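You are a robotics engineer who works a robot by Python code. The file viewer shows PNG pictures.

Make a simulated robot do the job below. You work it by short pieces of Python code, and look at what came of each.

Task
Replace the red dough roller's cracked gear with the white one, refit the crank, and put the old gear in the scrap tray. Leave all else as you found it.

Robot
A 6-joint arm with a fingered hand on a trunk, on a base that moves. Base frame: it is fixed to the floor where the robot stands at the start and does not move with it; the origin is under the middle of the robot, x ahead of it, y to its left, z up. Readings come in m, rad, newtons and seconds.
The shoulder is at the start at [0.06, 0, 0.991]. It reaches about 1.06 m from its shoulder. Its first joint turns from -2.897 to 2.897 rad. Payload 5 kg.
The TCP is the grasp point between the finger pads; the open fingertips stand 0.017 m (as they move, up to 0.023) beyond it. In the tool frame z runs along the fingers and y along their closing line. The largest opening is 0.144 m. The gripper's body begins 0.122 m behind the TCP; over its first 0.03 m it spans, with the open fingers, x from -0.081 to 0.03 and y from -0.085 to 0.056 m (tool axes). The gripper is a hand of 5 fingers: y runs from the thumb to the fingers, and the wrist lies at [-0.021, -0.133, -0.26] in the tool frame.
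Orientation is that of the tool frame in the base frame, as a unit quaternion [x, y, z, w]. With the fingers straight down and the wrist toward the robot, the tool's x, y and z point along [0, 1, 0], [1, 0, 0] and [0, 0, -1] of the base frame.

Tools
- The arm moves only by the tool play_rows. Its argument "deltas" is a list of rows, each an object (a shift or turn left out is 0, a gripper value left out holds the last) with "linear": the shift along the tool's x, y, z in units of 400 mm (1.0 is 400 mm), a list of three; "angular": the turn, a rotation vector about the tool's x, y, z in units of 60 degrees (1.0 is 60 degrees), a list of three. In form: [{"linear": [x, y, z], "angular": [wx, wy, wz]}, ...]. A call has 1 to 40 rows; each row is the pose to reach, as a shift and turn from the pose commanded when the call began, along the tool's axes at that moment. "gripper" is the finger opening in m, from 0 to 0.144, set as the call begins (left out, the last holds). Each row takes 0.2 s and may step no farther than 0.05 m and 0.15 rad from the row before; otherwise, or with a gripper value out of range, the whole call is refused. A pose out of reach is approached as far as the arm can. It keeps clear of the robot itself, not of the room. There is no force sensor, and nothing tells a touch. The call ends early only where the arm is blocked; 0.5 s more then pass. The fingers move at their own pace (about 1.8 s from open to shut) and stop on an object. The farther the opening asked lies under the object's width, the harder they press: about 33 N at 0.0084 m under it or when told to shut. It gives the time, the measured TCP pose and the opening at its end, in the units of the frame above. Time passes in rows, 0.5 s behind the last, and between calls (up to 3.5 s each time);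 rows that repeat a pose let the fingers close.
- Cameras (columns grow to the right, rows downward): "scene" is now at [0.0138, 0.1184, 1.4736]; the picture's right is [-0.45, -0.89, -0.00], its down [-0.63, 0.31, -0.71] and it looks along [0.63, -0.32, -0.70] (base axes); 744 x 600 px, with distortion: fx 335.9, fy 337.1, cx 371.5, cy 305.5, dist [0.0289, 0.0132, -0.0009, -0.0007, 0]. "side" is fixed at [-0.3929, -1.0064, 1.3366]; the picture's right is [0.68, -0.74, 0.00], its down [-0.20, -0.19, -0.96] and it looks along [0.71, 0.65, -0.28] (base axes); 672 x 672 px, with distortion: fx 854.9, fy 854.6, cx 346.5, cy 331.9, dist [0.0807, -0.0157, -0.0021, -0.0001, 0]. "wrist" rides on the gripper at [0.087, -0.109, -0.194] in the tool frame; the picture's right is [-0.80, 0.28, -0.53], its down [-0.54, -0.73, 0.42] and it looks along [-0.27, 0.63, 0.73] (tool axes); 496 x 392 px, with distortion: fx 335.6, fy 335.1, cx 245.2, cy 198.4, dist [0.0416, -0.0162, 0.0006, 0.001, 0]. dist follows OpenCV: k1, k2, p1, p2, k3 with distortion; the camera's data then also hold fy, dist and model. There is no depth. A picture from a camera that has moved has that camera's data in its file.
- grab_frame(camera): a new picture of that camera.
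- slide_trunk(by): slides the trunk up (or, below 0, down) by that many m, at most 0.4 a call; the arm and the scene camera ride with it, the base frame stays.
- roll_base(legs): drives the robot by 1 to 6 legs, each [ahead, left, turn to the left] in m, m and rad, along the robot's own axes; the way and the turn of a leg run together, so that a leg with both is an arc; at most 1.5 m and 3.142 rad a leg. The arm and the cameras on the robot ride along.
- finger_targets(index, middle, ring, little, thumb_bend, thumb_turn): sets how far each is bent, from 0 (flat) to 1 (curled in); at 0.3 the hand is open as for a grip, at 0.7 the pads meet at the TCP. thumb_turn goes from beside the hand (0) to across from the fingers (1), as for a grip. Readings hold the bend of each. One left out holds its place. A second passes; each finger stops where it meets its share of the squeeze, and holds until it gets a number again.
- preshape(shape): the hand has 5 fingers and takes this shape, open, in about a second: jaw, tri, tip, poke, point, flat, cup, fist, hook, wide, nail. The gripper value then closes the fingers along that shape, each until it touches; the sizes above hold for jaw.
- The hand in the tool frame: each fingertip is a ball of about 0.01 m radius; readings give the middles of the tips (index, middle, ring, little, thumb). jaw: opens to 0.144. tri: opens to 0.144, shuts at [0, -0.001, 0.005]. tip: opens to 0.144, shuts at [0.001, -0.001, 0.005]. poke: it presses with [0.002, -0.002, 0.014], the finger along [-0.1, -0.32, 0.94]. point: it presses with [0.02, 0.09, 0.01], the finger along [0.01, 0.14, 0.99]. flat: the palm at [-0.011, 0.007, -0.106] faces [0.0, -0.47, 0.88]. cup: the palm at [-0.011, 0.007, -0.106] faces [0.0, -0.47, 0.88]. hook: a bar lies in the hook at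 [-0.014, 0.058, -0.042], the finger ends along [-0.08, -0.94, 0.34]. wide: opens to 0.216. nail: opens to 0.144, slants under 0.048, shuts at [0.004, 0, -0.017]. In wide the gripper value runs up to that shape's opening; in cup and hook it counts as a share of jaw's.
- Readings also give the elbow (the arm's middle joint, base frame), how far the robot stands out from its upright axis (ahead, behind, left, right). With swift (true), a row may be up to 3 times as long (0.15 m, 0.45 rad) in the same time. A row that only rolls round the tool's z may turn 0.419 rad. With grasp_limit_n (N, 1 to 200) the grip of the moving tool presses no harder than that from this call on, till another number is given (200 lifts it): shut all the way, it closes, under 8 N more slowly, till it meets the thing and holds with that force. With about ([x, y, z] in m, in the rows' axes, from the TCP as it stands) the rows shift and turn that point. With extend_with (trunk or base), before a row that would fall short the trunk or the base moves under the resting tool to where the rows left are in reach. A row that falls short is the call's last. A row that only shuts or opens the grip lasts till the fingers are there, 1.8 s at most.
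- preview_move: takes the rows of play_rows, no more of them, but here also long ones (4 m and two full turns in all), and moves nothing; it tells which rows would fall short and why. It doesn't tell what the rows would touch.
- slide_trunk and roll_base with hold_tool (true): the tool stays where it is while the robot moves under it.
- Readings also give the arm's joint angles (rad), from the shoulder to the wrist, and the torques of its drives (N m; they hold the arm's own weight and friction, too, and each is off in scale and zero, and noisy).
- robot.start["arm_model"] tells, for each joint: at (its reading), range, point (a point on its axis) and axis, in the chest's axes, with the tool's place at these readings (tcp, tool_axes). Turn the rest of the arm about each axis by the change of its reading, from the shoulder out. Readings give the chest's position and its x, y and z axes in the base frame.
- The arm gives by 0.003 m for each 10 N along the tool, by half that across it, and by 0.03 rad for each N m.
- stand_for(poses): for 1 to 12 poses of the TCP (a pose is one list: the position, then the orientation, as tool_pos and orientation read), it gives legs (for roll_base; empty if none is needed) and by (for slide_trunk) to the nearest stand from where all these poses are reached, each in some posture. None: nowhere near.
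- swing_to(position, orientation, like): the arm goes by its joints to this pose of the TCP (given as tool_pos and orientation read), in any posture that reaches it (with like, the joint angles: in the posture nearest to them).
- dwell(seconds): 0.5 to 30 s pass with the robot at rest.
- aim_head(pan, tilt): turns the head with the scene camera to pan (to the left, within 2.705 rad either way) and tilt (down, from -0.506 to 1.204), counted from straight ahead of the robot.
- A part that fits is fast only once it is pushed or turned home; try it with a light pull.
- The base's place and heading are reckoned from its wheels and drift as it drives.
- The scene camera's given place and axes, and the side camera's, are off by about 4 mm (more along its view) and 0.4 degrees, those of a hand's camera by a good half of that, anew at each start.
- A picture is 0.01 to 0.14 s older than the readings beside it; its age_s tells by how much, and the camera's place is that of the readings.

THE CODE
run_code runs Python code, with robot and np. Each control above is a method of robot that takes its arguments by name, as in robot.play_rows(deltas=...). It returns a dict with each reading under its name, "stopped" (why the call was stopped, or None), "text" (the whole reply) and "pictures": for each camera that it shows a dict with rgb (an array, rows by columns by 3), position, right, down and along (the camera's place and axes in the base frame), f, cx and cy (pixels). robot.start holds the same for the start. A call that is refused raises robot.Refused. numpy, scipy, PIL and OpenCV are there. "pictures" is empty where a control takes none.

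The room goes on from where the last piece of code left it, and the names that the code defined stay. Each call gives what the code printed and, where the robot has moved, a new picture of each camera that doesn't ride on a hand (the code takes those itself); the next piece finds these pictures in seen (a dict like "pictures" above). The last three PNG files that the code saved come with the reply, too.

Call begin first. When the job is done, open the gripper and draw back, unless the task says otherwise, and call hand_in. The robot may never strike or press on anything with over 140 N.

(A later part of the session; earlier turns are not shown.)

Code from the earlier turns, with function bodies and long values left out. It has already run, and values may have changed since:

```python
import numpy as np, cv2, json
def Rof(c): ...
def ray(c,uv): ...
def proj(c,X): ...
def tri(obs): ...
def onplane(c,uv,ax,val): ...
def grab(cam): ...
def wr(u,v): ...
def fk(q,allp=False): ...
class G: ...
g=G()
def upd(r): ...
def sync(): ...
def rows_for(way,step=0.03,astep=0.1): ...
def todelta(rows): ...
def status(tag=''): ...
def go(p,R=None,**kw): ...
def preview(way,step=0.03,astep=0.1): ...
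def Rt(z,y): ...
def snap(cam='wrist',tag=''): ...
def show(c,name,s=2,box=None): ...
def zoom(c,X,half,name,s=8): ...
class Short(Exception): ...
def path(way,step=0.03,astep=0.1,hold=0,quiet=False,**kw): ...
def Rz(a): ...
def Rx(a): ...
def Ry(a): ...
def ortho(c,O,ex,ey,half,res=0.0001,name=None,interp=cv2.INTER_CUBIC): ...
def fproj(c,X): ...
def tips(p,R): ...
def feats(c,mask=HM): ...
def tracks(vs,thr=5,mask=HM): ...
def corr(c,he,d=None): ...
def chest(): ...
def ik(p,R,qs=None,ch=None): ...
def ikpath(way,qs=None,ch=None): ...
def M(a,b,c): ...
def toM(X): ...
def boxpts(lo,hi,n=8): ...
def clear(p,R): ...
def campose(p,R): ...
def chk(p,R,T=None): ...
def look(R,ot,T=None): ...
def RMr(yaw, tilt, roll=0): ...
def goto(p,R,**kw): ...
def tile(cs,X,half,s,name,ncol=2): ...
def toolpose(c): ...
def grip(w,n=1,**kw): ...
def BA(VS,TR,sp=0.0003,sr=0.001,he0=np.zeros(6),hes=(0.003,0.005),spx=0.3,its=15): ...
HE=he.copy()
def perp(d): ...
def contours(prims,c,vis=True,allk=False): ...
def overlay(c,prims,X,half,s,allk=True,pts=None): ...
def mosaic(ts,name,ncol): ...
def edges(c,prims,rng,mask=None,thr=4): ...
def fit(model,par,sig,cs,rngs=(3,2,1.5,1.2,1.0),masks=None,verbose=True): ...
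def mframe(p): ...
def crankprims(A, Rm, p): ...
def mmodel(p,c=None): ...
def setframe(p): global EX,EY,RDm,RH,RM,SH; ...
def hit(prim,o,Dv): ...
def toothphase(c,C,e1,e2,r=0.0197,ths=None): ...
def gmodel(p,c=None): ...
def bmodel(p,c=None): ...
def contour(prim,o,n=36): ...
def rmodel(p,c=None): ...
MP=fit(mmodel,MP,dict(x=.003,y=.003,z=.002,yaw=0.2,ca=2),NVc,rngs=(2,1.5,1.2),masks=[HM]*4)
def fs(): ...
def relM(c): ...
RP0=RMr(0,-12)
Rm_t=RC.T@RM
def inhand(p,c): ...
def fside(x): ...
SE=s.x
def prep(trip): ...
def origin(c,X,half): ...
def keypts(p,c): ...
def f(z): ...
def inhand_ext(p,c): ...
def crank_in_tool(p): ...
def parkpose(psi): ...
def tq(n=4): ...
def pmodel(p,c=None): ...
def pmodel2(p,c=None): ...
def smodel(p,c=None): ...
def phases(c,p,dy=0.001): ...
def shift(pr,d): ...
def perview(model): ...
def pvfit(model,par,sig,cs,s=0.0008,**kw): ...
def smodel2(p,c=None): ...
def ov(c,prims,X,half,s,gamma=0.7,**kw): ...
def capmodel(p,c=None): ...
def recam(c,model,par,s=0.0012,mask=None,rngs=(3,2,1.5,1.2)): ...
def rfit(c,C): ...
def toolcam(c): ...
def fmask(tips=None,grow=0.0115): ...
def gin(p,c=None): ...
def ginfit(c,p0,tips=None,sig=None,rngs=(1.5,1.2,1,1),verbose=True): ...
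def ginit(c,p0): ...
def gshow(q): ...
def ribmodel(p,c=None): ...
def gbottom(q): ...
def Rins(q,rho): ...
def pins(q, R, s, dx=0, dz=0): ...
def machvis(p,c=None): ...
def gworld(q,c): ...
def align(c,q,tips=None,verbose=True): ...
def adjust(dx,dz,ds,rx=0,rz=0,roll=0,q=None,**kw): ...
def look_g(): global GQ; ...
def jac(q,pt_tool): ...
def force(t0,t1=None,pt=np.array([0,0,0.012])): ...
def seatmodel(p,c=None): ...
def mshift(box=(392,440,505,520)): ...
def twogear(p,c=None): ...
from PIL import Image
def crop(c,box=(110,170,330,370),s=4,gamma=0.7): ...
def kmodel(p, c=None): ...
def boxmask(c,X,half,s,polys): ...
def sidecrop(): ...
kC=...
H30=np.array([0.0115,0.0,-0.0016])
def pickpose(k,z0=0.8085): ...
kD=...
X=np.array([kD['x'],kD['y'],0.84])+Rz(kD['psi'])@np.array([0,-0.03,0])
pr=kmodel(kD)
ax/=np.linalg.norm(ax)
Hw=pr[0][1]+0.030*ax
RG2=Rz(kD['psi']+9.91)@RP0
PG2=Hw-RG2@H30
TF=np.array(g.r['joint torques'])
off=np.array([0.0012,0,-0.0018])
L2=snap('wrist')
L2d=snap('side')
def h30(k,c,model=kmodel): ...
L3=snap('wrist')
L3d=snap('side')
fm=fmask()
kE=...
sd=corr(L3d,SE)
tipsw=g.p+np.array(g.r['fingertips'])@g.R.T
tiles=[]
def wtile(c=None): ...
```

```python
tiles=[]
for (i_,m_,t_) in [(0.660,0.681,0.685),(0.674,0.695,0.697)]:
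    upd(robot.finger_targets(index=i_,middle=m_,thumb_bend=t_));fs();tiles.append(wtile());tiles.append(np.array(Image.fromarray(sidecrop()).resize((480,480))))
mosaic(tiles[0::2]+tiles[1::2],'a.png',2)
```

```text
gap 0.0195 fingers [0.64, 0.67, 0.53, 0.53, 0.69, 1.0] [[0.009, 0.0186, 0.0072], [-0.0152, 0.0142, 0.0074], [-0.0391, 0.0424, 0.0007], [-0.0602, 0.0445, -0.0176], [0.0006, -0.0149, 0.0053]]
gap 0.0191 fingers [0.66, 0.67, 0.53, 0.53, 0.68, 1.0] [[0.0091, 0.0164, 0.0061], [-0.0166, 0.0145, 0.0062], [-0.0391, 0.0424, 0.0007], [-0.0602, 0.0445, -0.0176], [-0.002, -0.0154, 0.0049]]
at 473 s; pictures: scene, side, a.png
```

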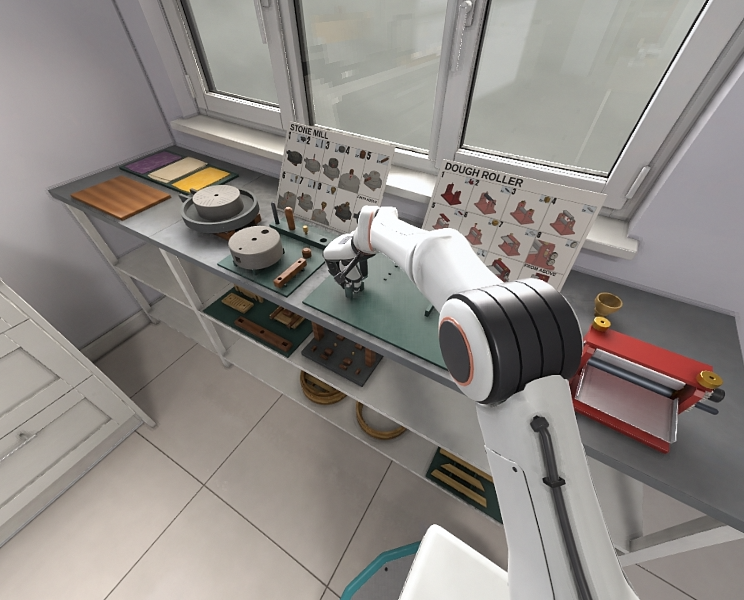

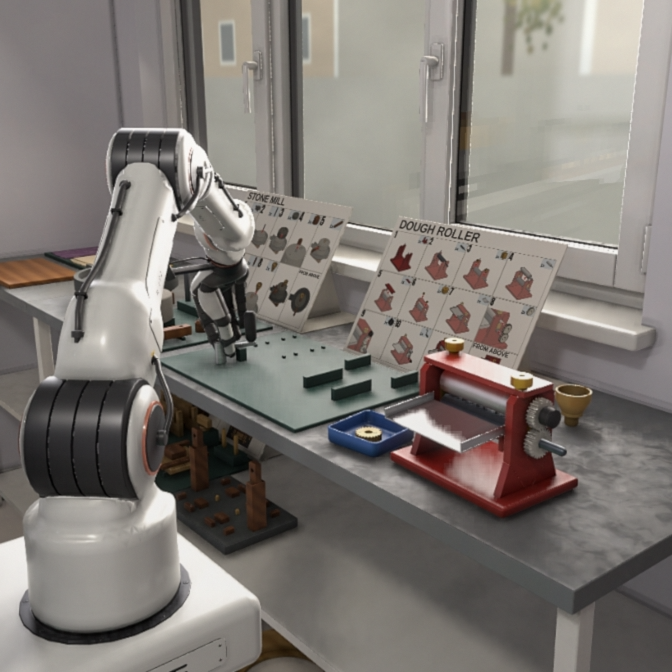

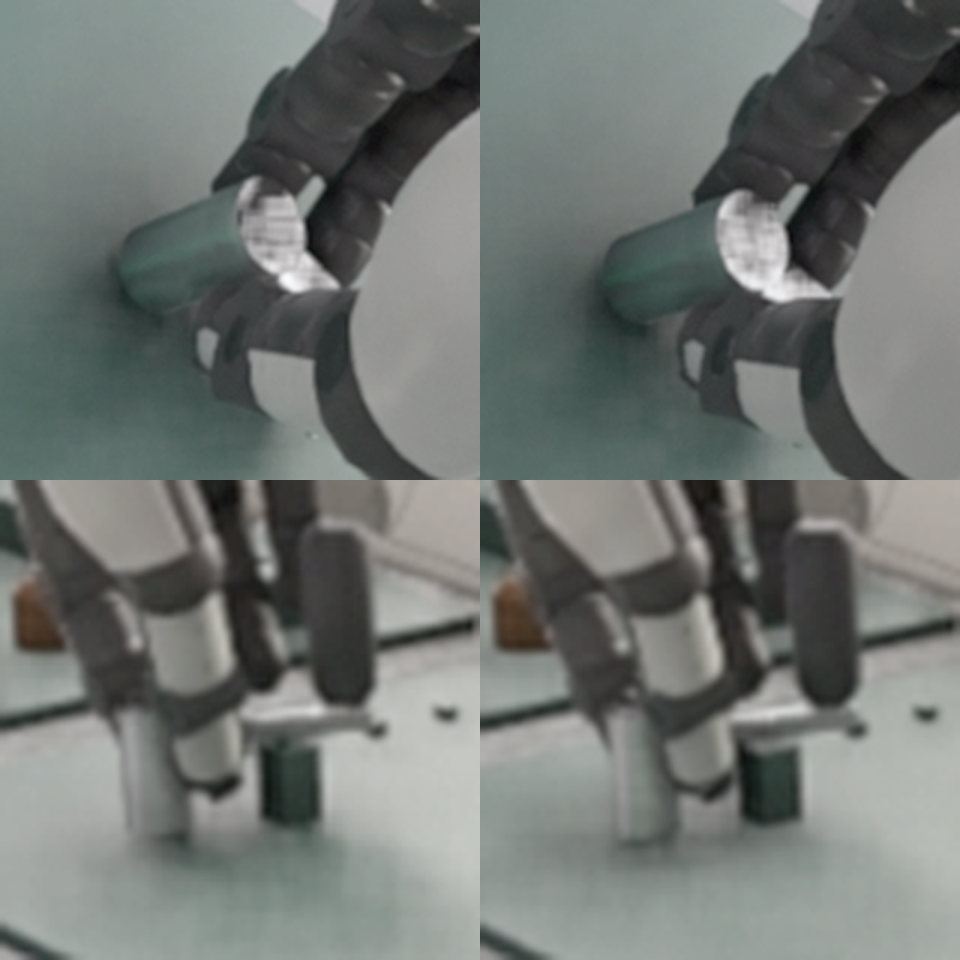

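```python
L4=snap('wrist');L4d=snap('side');L4s=snap('scene');fm=fmask()
def hmodel(p,c):
    # crank in the tool frame; H: axis point 30 mm from the open end
    tp_,tR_=c['tpose'];Rm=Rm_t@Rx(p['rx'])@Rz(p['rz'])@Ry(p['ry']);A=np.array([p['x'],p['y'],p['z']])+Rm@np.array([0,0.030,0])
    A=tp_+tR_@A
    if c['cam']!='wrist': A=A+Rof(c).T@np.array([p[c['cam']+'u'],p[c['cam']+'v'],0])
    pr=crankprims(A,tR_@Rm,{**MP,'hdr':0.0098});pr[0]=pr[0][:4]+('abs',)
    return pr
def hpose(p):
    Rm=Rm_t@Rx(p['rx'])@Rz(p['rz'])@Ry(p['ry']);return np.array([p['x'],p['y'],p['z']])+Rm@np.array([0,0.030,0]),Rm
tr=prep([L4,L4d,L4s])
h0=dict(x=0.011,y=0,z=-0.002,rx=0,ry=0,rz=8,sideu=0,sidev=0,sceneu=0,scenev=0)
hs=dict(x=0.003,y=0.003,z=0.002,rx=4,ry=6,rz=6,sideu=0.001,sidev=0.001)
ms=[fm,boxmask(tr[1],X,50,8,[[(345,0),(345,540),(425,540),(440,380),(485,380),(485,0)],[(0,0),(0,380),(345,380),(345,0)]])]
h1=fit(hmodel,h0,hs,tr[:2],masks=ms,rngs=(4,3,2,1.5,1.2,1.0))
for c in tr:c['gamma']=0.7
tipsw=g.p+np.array(g.r['fingertips'])@g.R.T
mosaic([overlay(tr[0],hmodel(h1,tr[0]),g.p,80,10//2,pts=tipsw),overlay(tr[1],hmodel(h1,tr[1]),X,50,8,pts=tipsw),overlay(tr[2],hmodel(h1,tr[2]),X,40,10,pts=tipsw)],'a.png',3)
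A_,R_=hpose(h1);print('tips in crank frame (side, height, along arm)',np.round([(R_.T@(np.array(t)-A_))*[1,-1,-1]*1000 for t in g.r['fingertips']],1))
```

```text
{'x': (np.float64(0.0082), 0.0005), 'y': (np.float64(0.0024), 0.0007), 'z': (np.float64(0.0029), 0.0014), 'rx': (np.float64(2.3519), 0.3926), 'ry': (np.float64(-14.3879), 0.6057), 'rz': (np.float64(5.63), 0.361), 'sideu': (np.float64(0.0028), 0.0006), 'sidev': (np.float64(-0.0045), 0.001)} n [41, 63] med px 0.19
tips in crank frame (side, height, along arm) [[ 13.8  28.1   3.4]
 [  5.2  34.1  26.9]
 [ 26.   47.7  53.4]
 [ 21.9  70.8  68.7]
 [-19.8  28.9   5.6]]
at 473 s; pictures: none, as the robot has not moved
```

```python
mosaic([overlay(tr[0],hmodel(h1,tr[0]),g.p,80,5,pts=tipsw),overlay(tr[1],hmodel(h1,tr[1]),X,50,8,pts=tipsw),overlay(tr[2],hmodel(h1,tr[2]),X,40,10,pts=tipsw),overlay(tr[0],None,g.p,80,5)],'b.png',2)
```

```text
at 473 s; pictures: b.png
```

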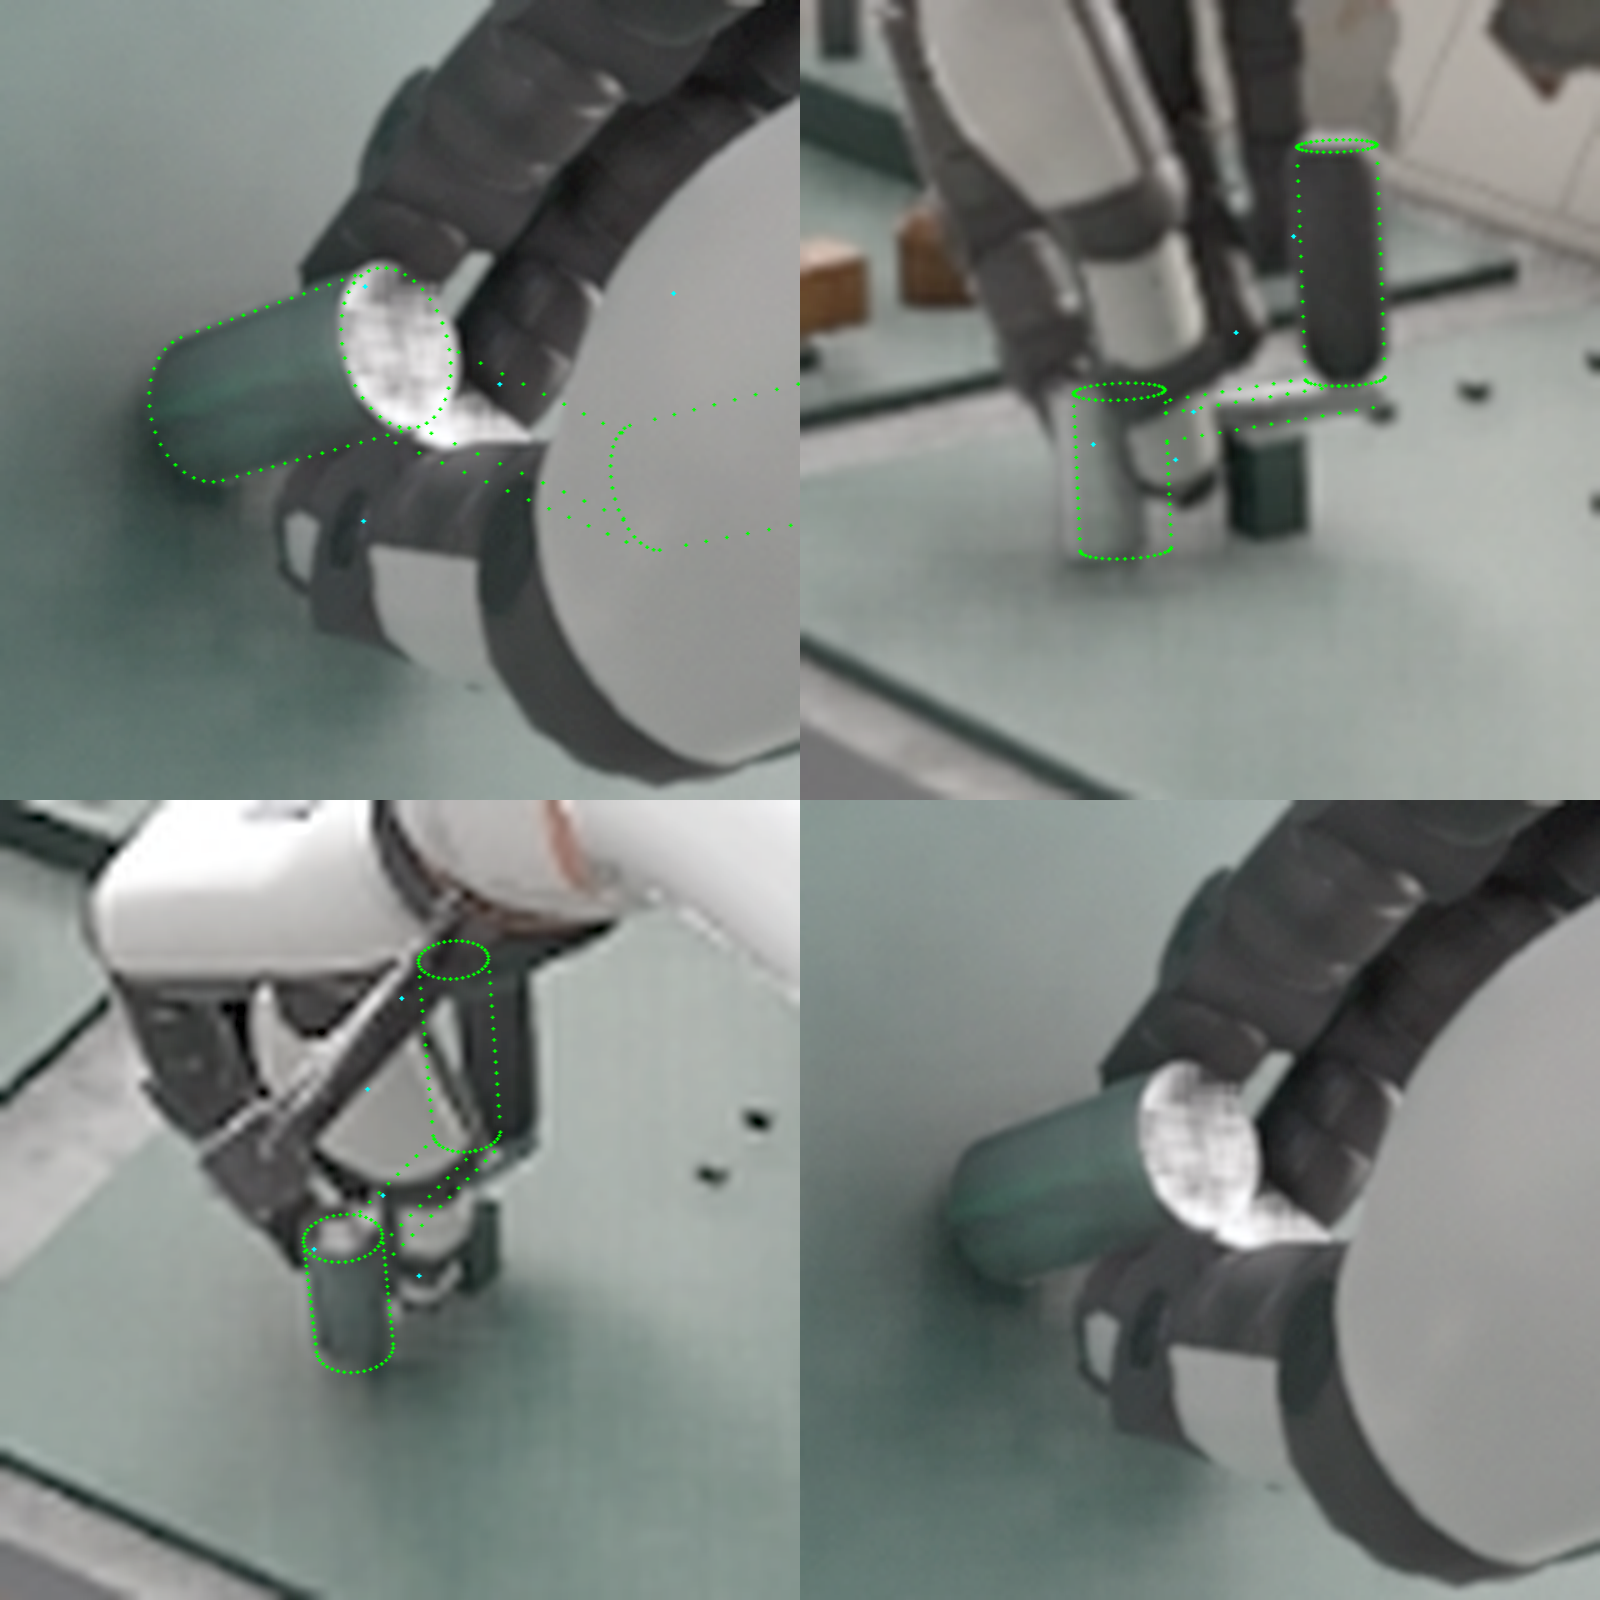

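```python
tiles=[wtile(L4)]
go(g.pc+np.array([0,0,0.006]),RG2,step=0.003,hold=2);fs();L5=snap('wrist');tiles.append(wtile(L5));t1=sidecrop()
upd(robot.dwell(seconds=3));fs();L6=snap('wrist');tiles.append(wtile(L6));t2=sidecrop()
rs=lambda t:np.array(Image.fromarray(t).resize((480,480)))
c=dict(tr[1]);mosaic(tiles+[rs(overlay(c,None,X,40,5)),rs(t1),rs(t2)],'a.png',3)
```

```text
t 473.4 p [0.6155 0.2457 0.8425] err mm [-3.2  0.6  1.5] rot deg [-0.07 -0.02  0.09] gap 0.019 stopped None
gap 0.019 fingers [0.66, 0.67, 0.53, 0.53, 0.68, 1.0] [[0.0091, 0.0164, 0.0061], [-0.0161, 0.0141, 0.0068], [-0.0391, 0.0424, 0.0007], [-0.0602, 0.0445, -0.0176], [-0.002, -0.0154, 0.0049]]
gap 0.019 fingers [0.66, 0.67, 0.53, 0.53, 0.68, 1.0] [[0.0091, 0.0164, 0.0061], [-0.0161, 0.0141, 0.0068], [-0.0391, 0.0424, 0.0007], [-0.0602, 0.0445, -0.0176], [-0.002, -0.0154, 0.0049]]
at 476 s; pictures: scene, side, a.png
```

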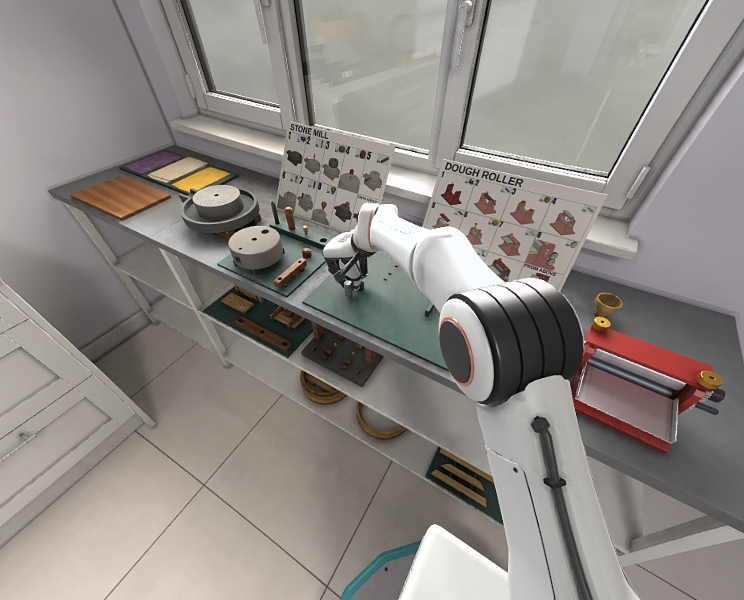

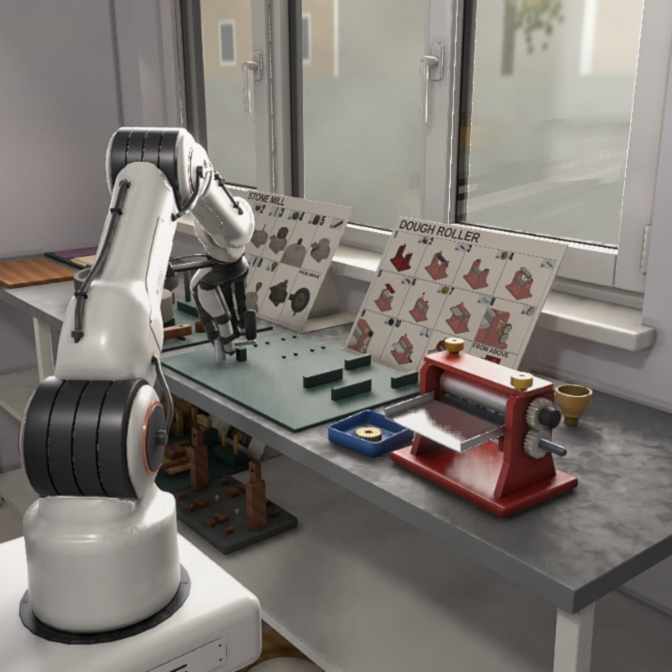

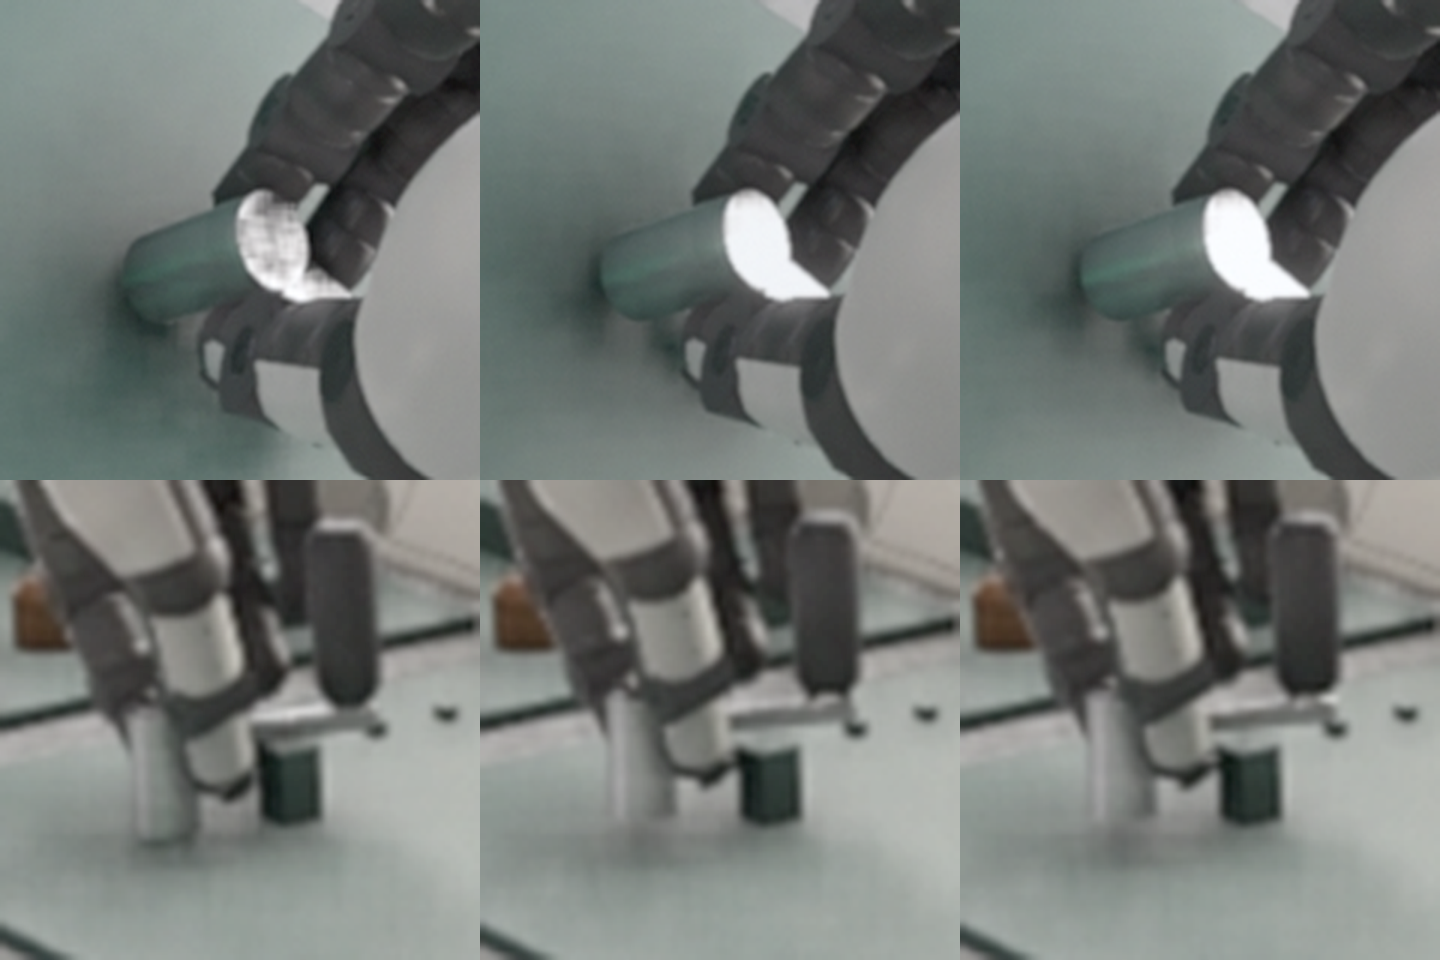

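```python
way=[(PG2+np.array([0,0,0.10]),RG2),(np.array([0.58,0,1.04]),Rz(55)@RP0),(np.array([0.55,-0.25,1.10]),Rz(40)@RP0),(np.array([0.52,-0.52,1.10]),Rz(40)@RP0)]
ikpath(way+[(np.array([0.52,-0.52,1.10]),Rz(-20)@RP0)])
go(*way[0],step=0.008,hold=1);fs();La=snap('wrist')
go(*way[1],step=0.02,astep=0.05,hold=1);fs();Lb=snap('wrist')
mosaic([wtile(L6),wtile(La),wtile(Lb)],'a.png',3)
```

```text
[0.615 0.246 0.938] q [-0.83  0.67  0.    1.11  0.02  0.83 -0.93] e 0.0000  min|q6| 0.72 elbow [ 0.22 -0.12  1.24] wrist [0.53 0.13 1.2 ]
[0.58 0.   1.04] q [-0.59  0.11  0.    1.65 -0.14  0.83 -0.67] e 0.0000  min|q6| 0.77 elbow [ 0.09 -0.25  1.34] wrist [ 0.46 -0.07  1.3 ]
[ 0.55 -0.25  1.1 ] q [-0.13 -0.16  0.    1.79 -0.04  1.01 -0.97] e 0.0000  min|q6| 0.84 elbow [ 0.01 -0.28  1.35] wrist [ 0.42 -0.29  1.36]
[ 0.52 -0.52  1.1 ] q [ 0.5   0.02  0.    1.61  0.2   1.33 -1.77] e 0.0000  min|q6| 1.05 elbow [ 0.06 -0.31  1.34] wrist [ 0.39 -0.56  1.36]
[ 0.52 -0.52  1.1 ] q [ 0.2  -0.08  0.    1.71 -0.63  1.07 -0.05] e 0.0000  min|q6| 0.97 elbow [ 0.03 -0.28  1.35] wrist [ 0.42 -0.42  1.36]
 t 479.6 p [0.6135 0.2467 0.9408] err mm [-1.3  0.6  2.8] rot deg [-0.07 -0.02  0.09] gap 0.0191 stopped None
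gap 0.0191 fingers [0.66, 0.67, 0.53, 0.53, 0.68, 1.0] [[0.0091, 0.0164, 0.0061], [-0.0161, 0.0141, 0.0068], [-0.0391, 0.0424, 0.0007], [-0.0602, 0.0445, -0.0176], [-0.002, -0.0154, 0.0049]]
 t 482.9 p [ 0.5788 -0.0014  1.0416] err mm [-1.2 -1.4  1.6] rot deg [ 0.4  -0.21  0.03] gap 0.0192 stopped None
gap 0.0192 fingers [0.66, 0.67, 0.53, 0.53, 0.68, 1.0] [[0.0091, 0.0164, 0.0061], [-0.0161, 0.0141, 0.0068], [-0.0391, 0.0424, 0.0007], [-0.0602, 0.0445, -0.0176], [-0.0037, -0.0161, 0.005]]
at 483 s; pictures: scene, side, a.png
```

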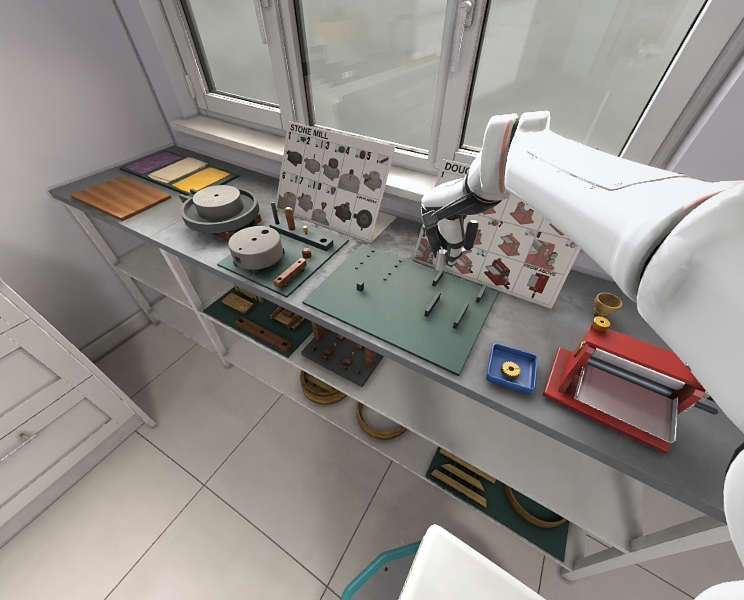

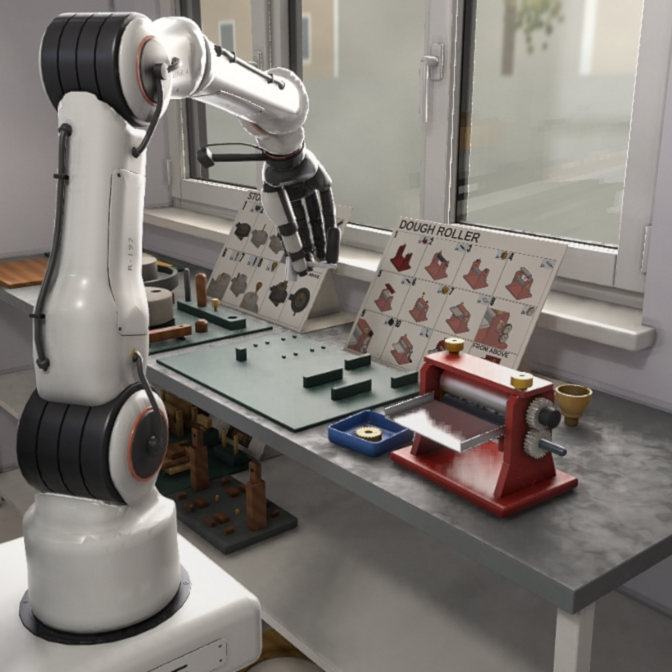

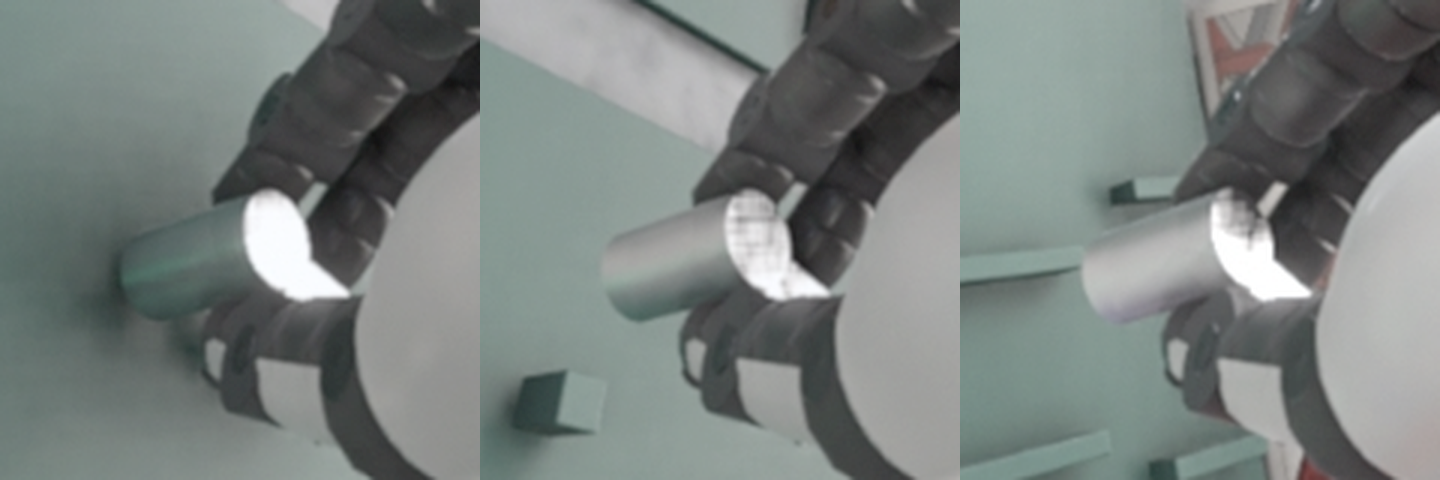

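```python
R55=Rz(55)@RP0
path([(np.array([0.575,0.13,0.93]),R55),(np.array([0.575,0.13,0.848]),R55)],step=0.012,hold=1);fs();Lc=snap('wrist');t1=sidecrop()
upd(robot.dwell(seconds=3));fs();Ld=snap('wrist')
mosaic([wtile(Lb),wtile(Lc),wtile(Ld)],'a.png',3)
```

```text
t 488.0 p [0.5743 0.1318 0.8494] err mm [-0.7  1.8  1.4] rot deg [-0.02 -0.04 -0.02] gap 0.0185 stopped None
gap 0.0185 fingers [0.66, 0.67, 0.53, 0.53, 0.69, 1.0] [[0.0091, 0.0164, 0.0061], [-0.0161, 0.0141, 0.0068], [-0.0391, 0.0424, 0.0007], [-0.0602, 0.0445, -0.0176], [-0.0022, -0.0153, 0.0049]]
gap 0.0185 fingers [0.66, 0.67, 0.53, 0.53, 0.69, 1.0] [[0.0091, 0.0164, 0.0061], [-0.0161, 0.0141, 0.0068], [-0.0391, 0.0424, 0.0007], [-0.0602, 0.0445, -0.0176], [-0.0022, -0.0153, 0.0049]]
at 491 s; pictures: scene, side, a.png
```

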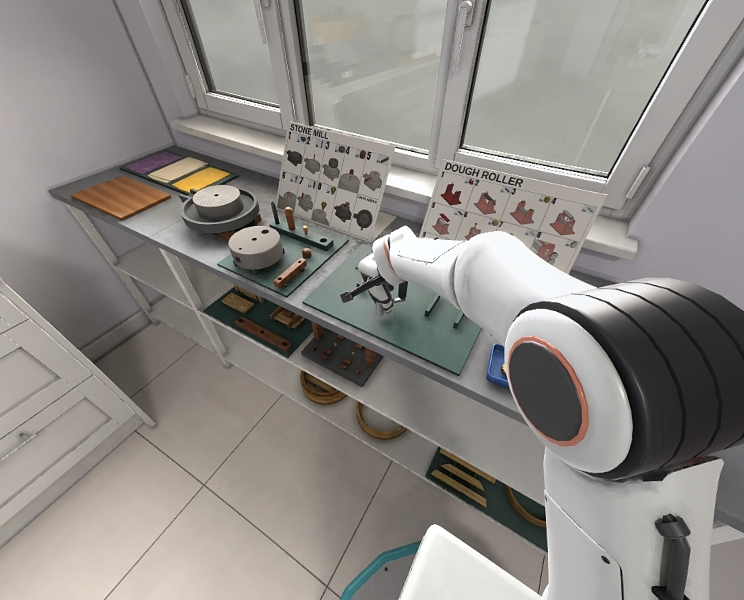

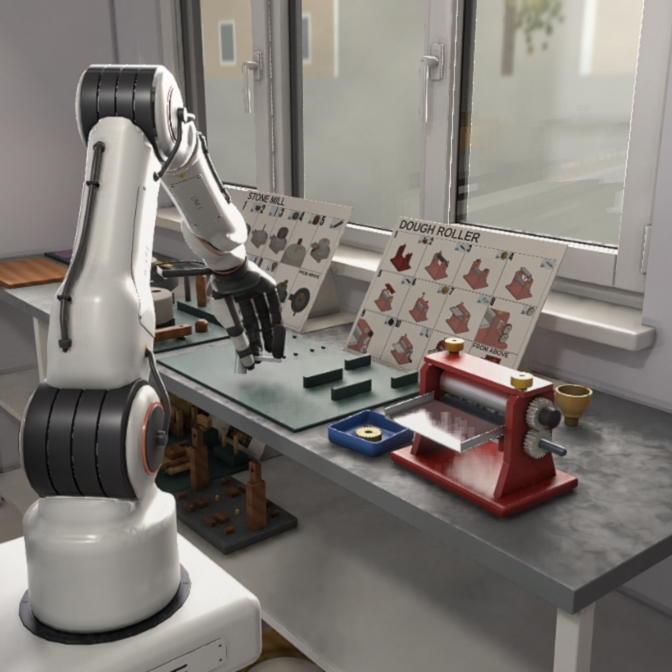

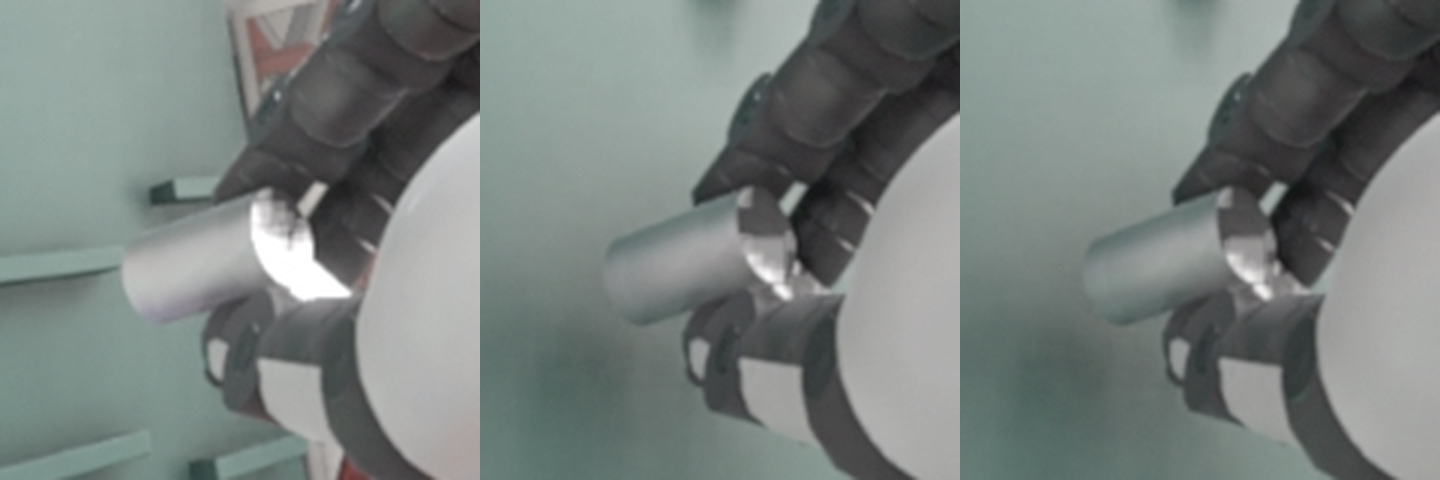

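```python
def sidecrop(half=40,s=6):
    c=corr(snap('side'),SE);c['gamma']=0.7;return overlay(c,None,g.p+np.array([0.015,-0.015,0.01]),half,s)
t0=sidecrop()
upd(robot.finger_targets(index=0.690,middle=0.710,thumb_bend=0.712));fs();Le=snap('wrist');t1=sidecrop()
upd(robot.dwell(seconds=1.5));fs();Lf=snap('wrist');t2=sidecrop()
mosaic([wtile(Ld),wtile(Le),wtile(Lf),t0,t1,t2],'a.png',3)
```

```text
gap 0.019 fingers [0.63, 0.66, 0.53, 0.53, 0.72, 1.0] [[0.0102, 0.0181, 0.0077], [-0.0161, 0.0159, 0.0073], [-0.0391, 0.0424, 0.0007], [-0.0602, 0.0445, -0.0176], [-0.003, -0.0139, 0.0047]]
gap 0.019 fingers [0.63, 0.66, 0.53, 0.53, 0.72, 1.0] [[0.0102, 0.0181, 0.0077], [-0.0161, 0.0159, 0.0073], [-0.0391, 0.0424, 0.0007], [-0.0602, 0.0445, -0.0176], [-0.003, -0.0139, 0.0047]]
at 493 s; pictures: scene, side, a.png
```

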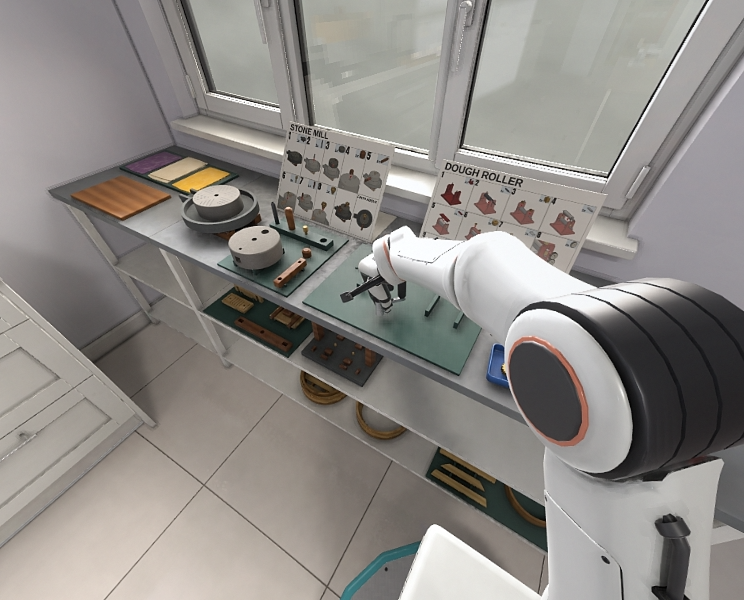

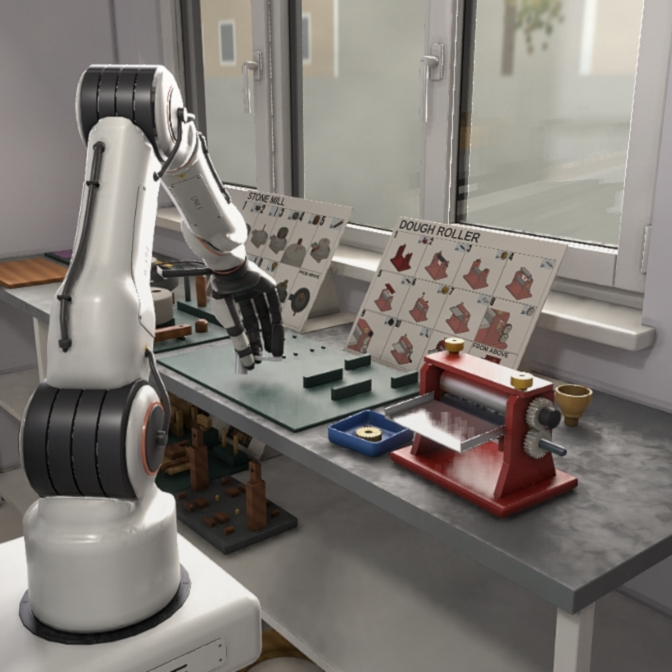

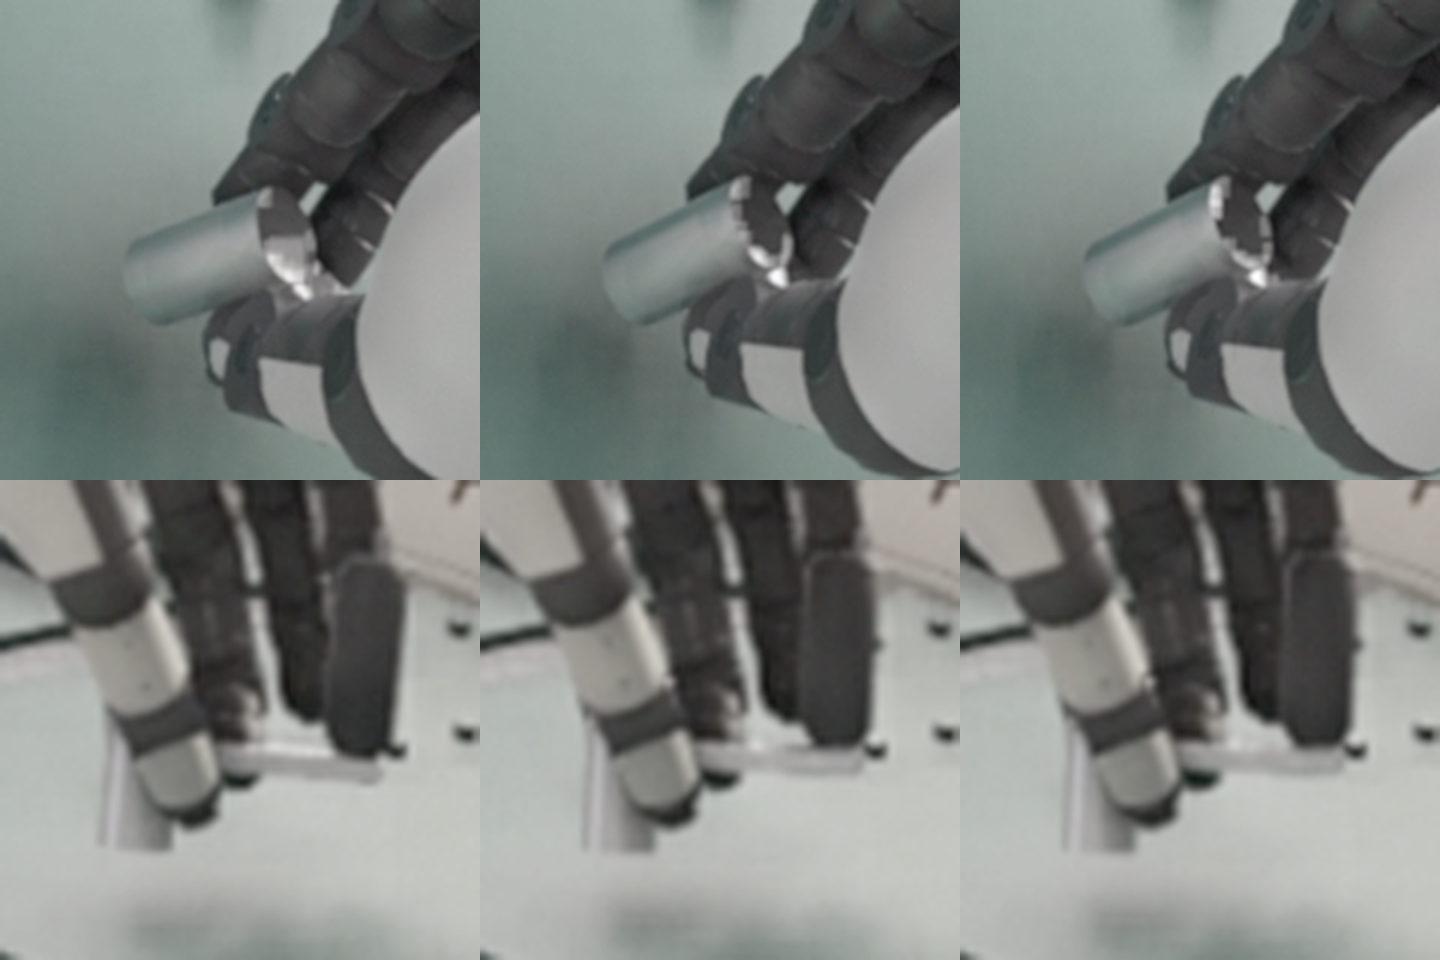

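```python
T1=prep([snap('wrist'),snap('side'),snap('scene')])
go(np.array([0.575,0.13,0.858]),Rz(15)@RP0,astep=0.05,hold=2);fs()
T2=prep([snap('wrist'),snap('side'),snap('scene')])
h0=dict(x=0.010,y=0.002,z=-0.002,rx=5,ry=-3,rz=15,sideu=0,sidev=0,sceneu=0,scenev=0)
def showh(h,Ts,name='b.png',model=True):
    ts=[]
    for T in Ts:
        for c,(half,s) in zip(T,[(65,4),(43,6),(37,7)]):
            c['gamma']=0.7;tp,tR=c['tpose'];Xc=tp+tR@(np.array([0,0,0.005]) if c['cam']=='wrist' else np.array([-0.02,0,-0.012]))
            im=overlay(c,hmodel(h,c) if model else None,Xc,half,s,pts=tp+np.array(c['tips'])@tR.T if model else None);ts.append(np.array(Image.fromarray(im).resize((520,520))))
    mosaic(ts,name,3)
showh(h0,[T1,T2],'a.png',False);showh(h0,[T1,T2])
```

```text
t 496.7 p [0.5721 0.1314 0.8602] err mm [-2.9  1.4  2.2] rot deg [-0.11  0.16  0.35] gap 0.0186 stopped None
gap 0.0186 fingers [0.63, 0.66, 0.53, 0.53, 0.72, 1.0] [[0.0102, 0.0181, 0.0077], [-0.0161, 0.0159, 0.0073], [-0.0391, 0.0424, 0.0007], [-0.0602, 0.0445, -0.0176], [-0.003, -0.0139, 0.0047]]
at 497 s; pictures: scene, side, a.png, b.png
```

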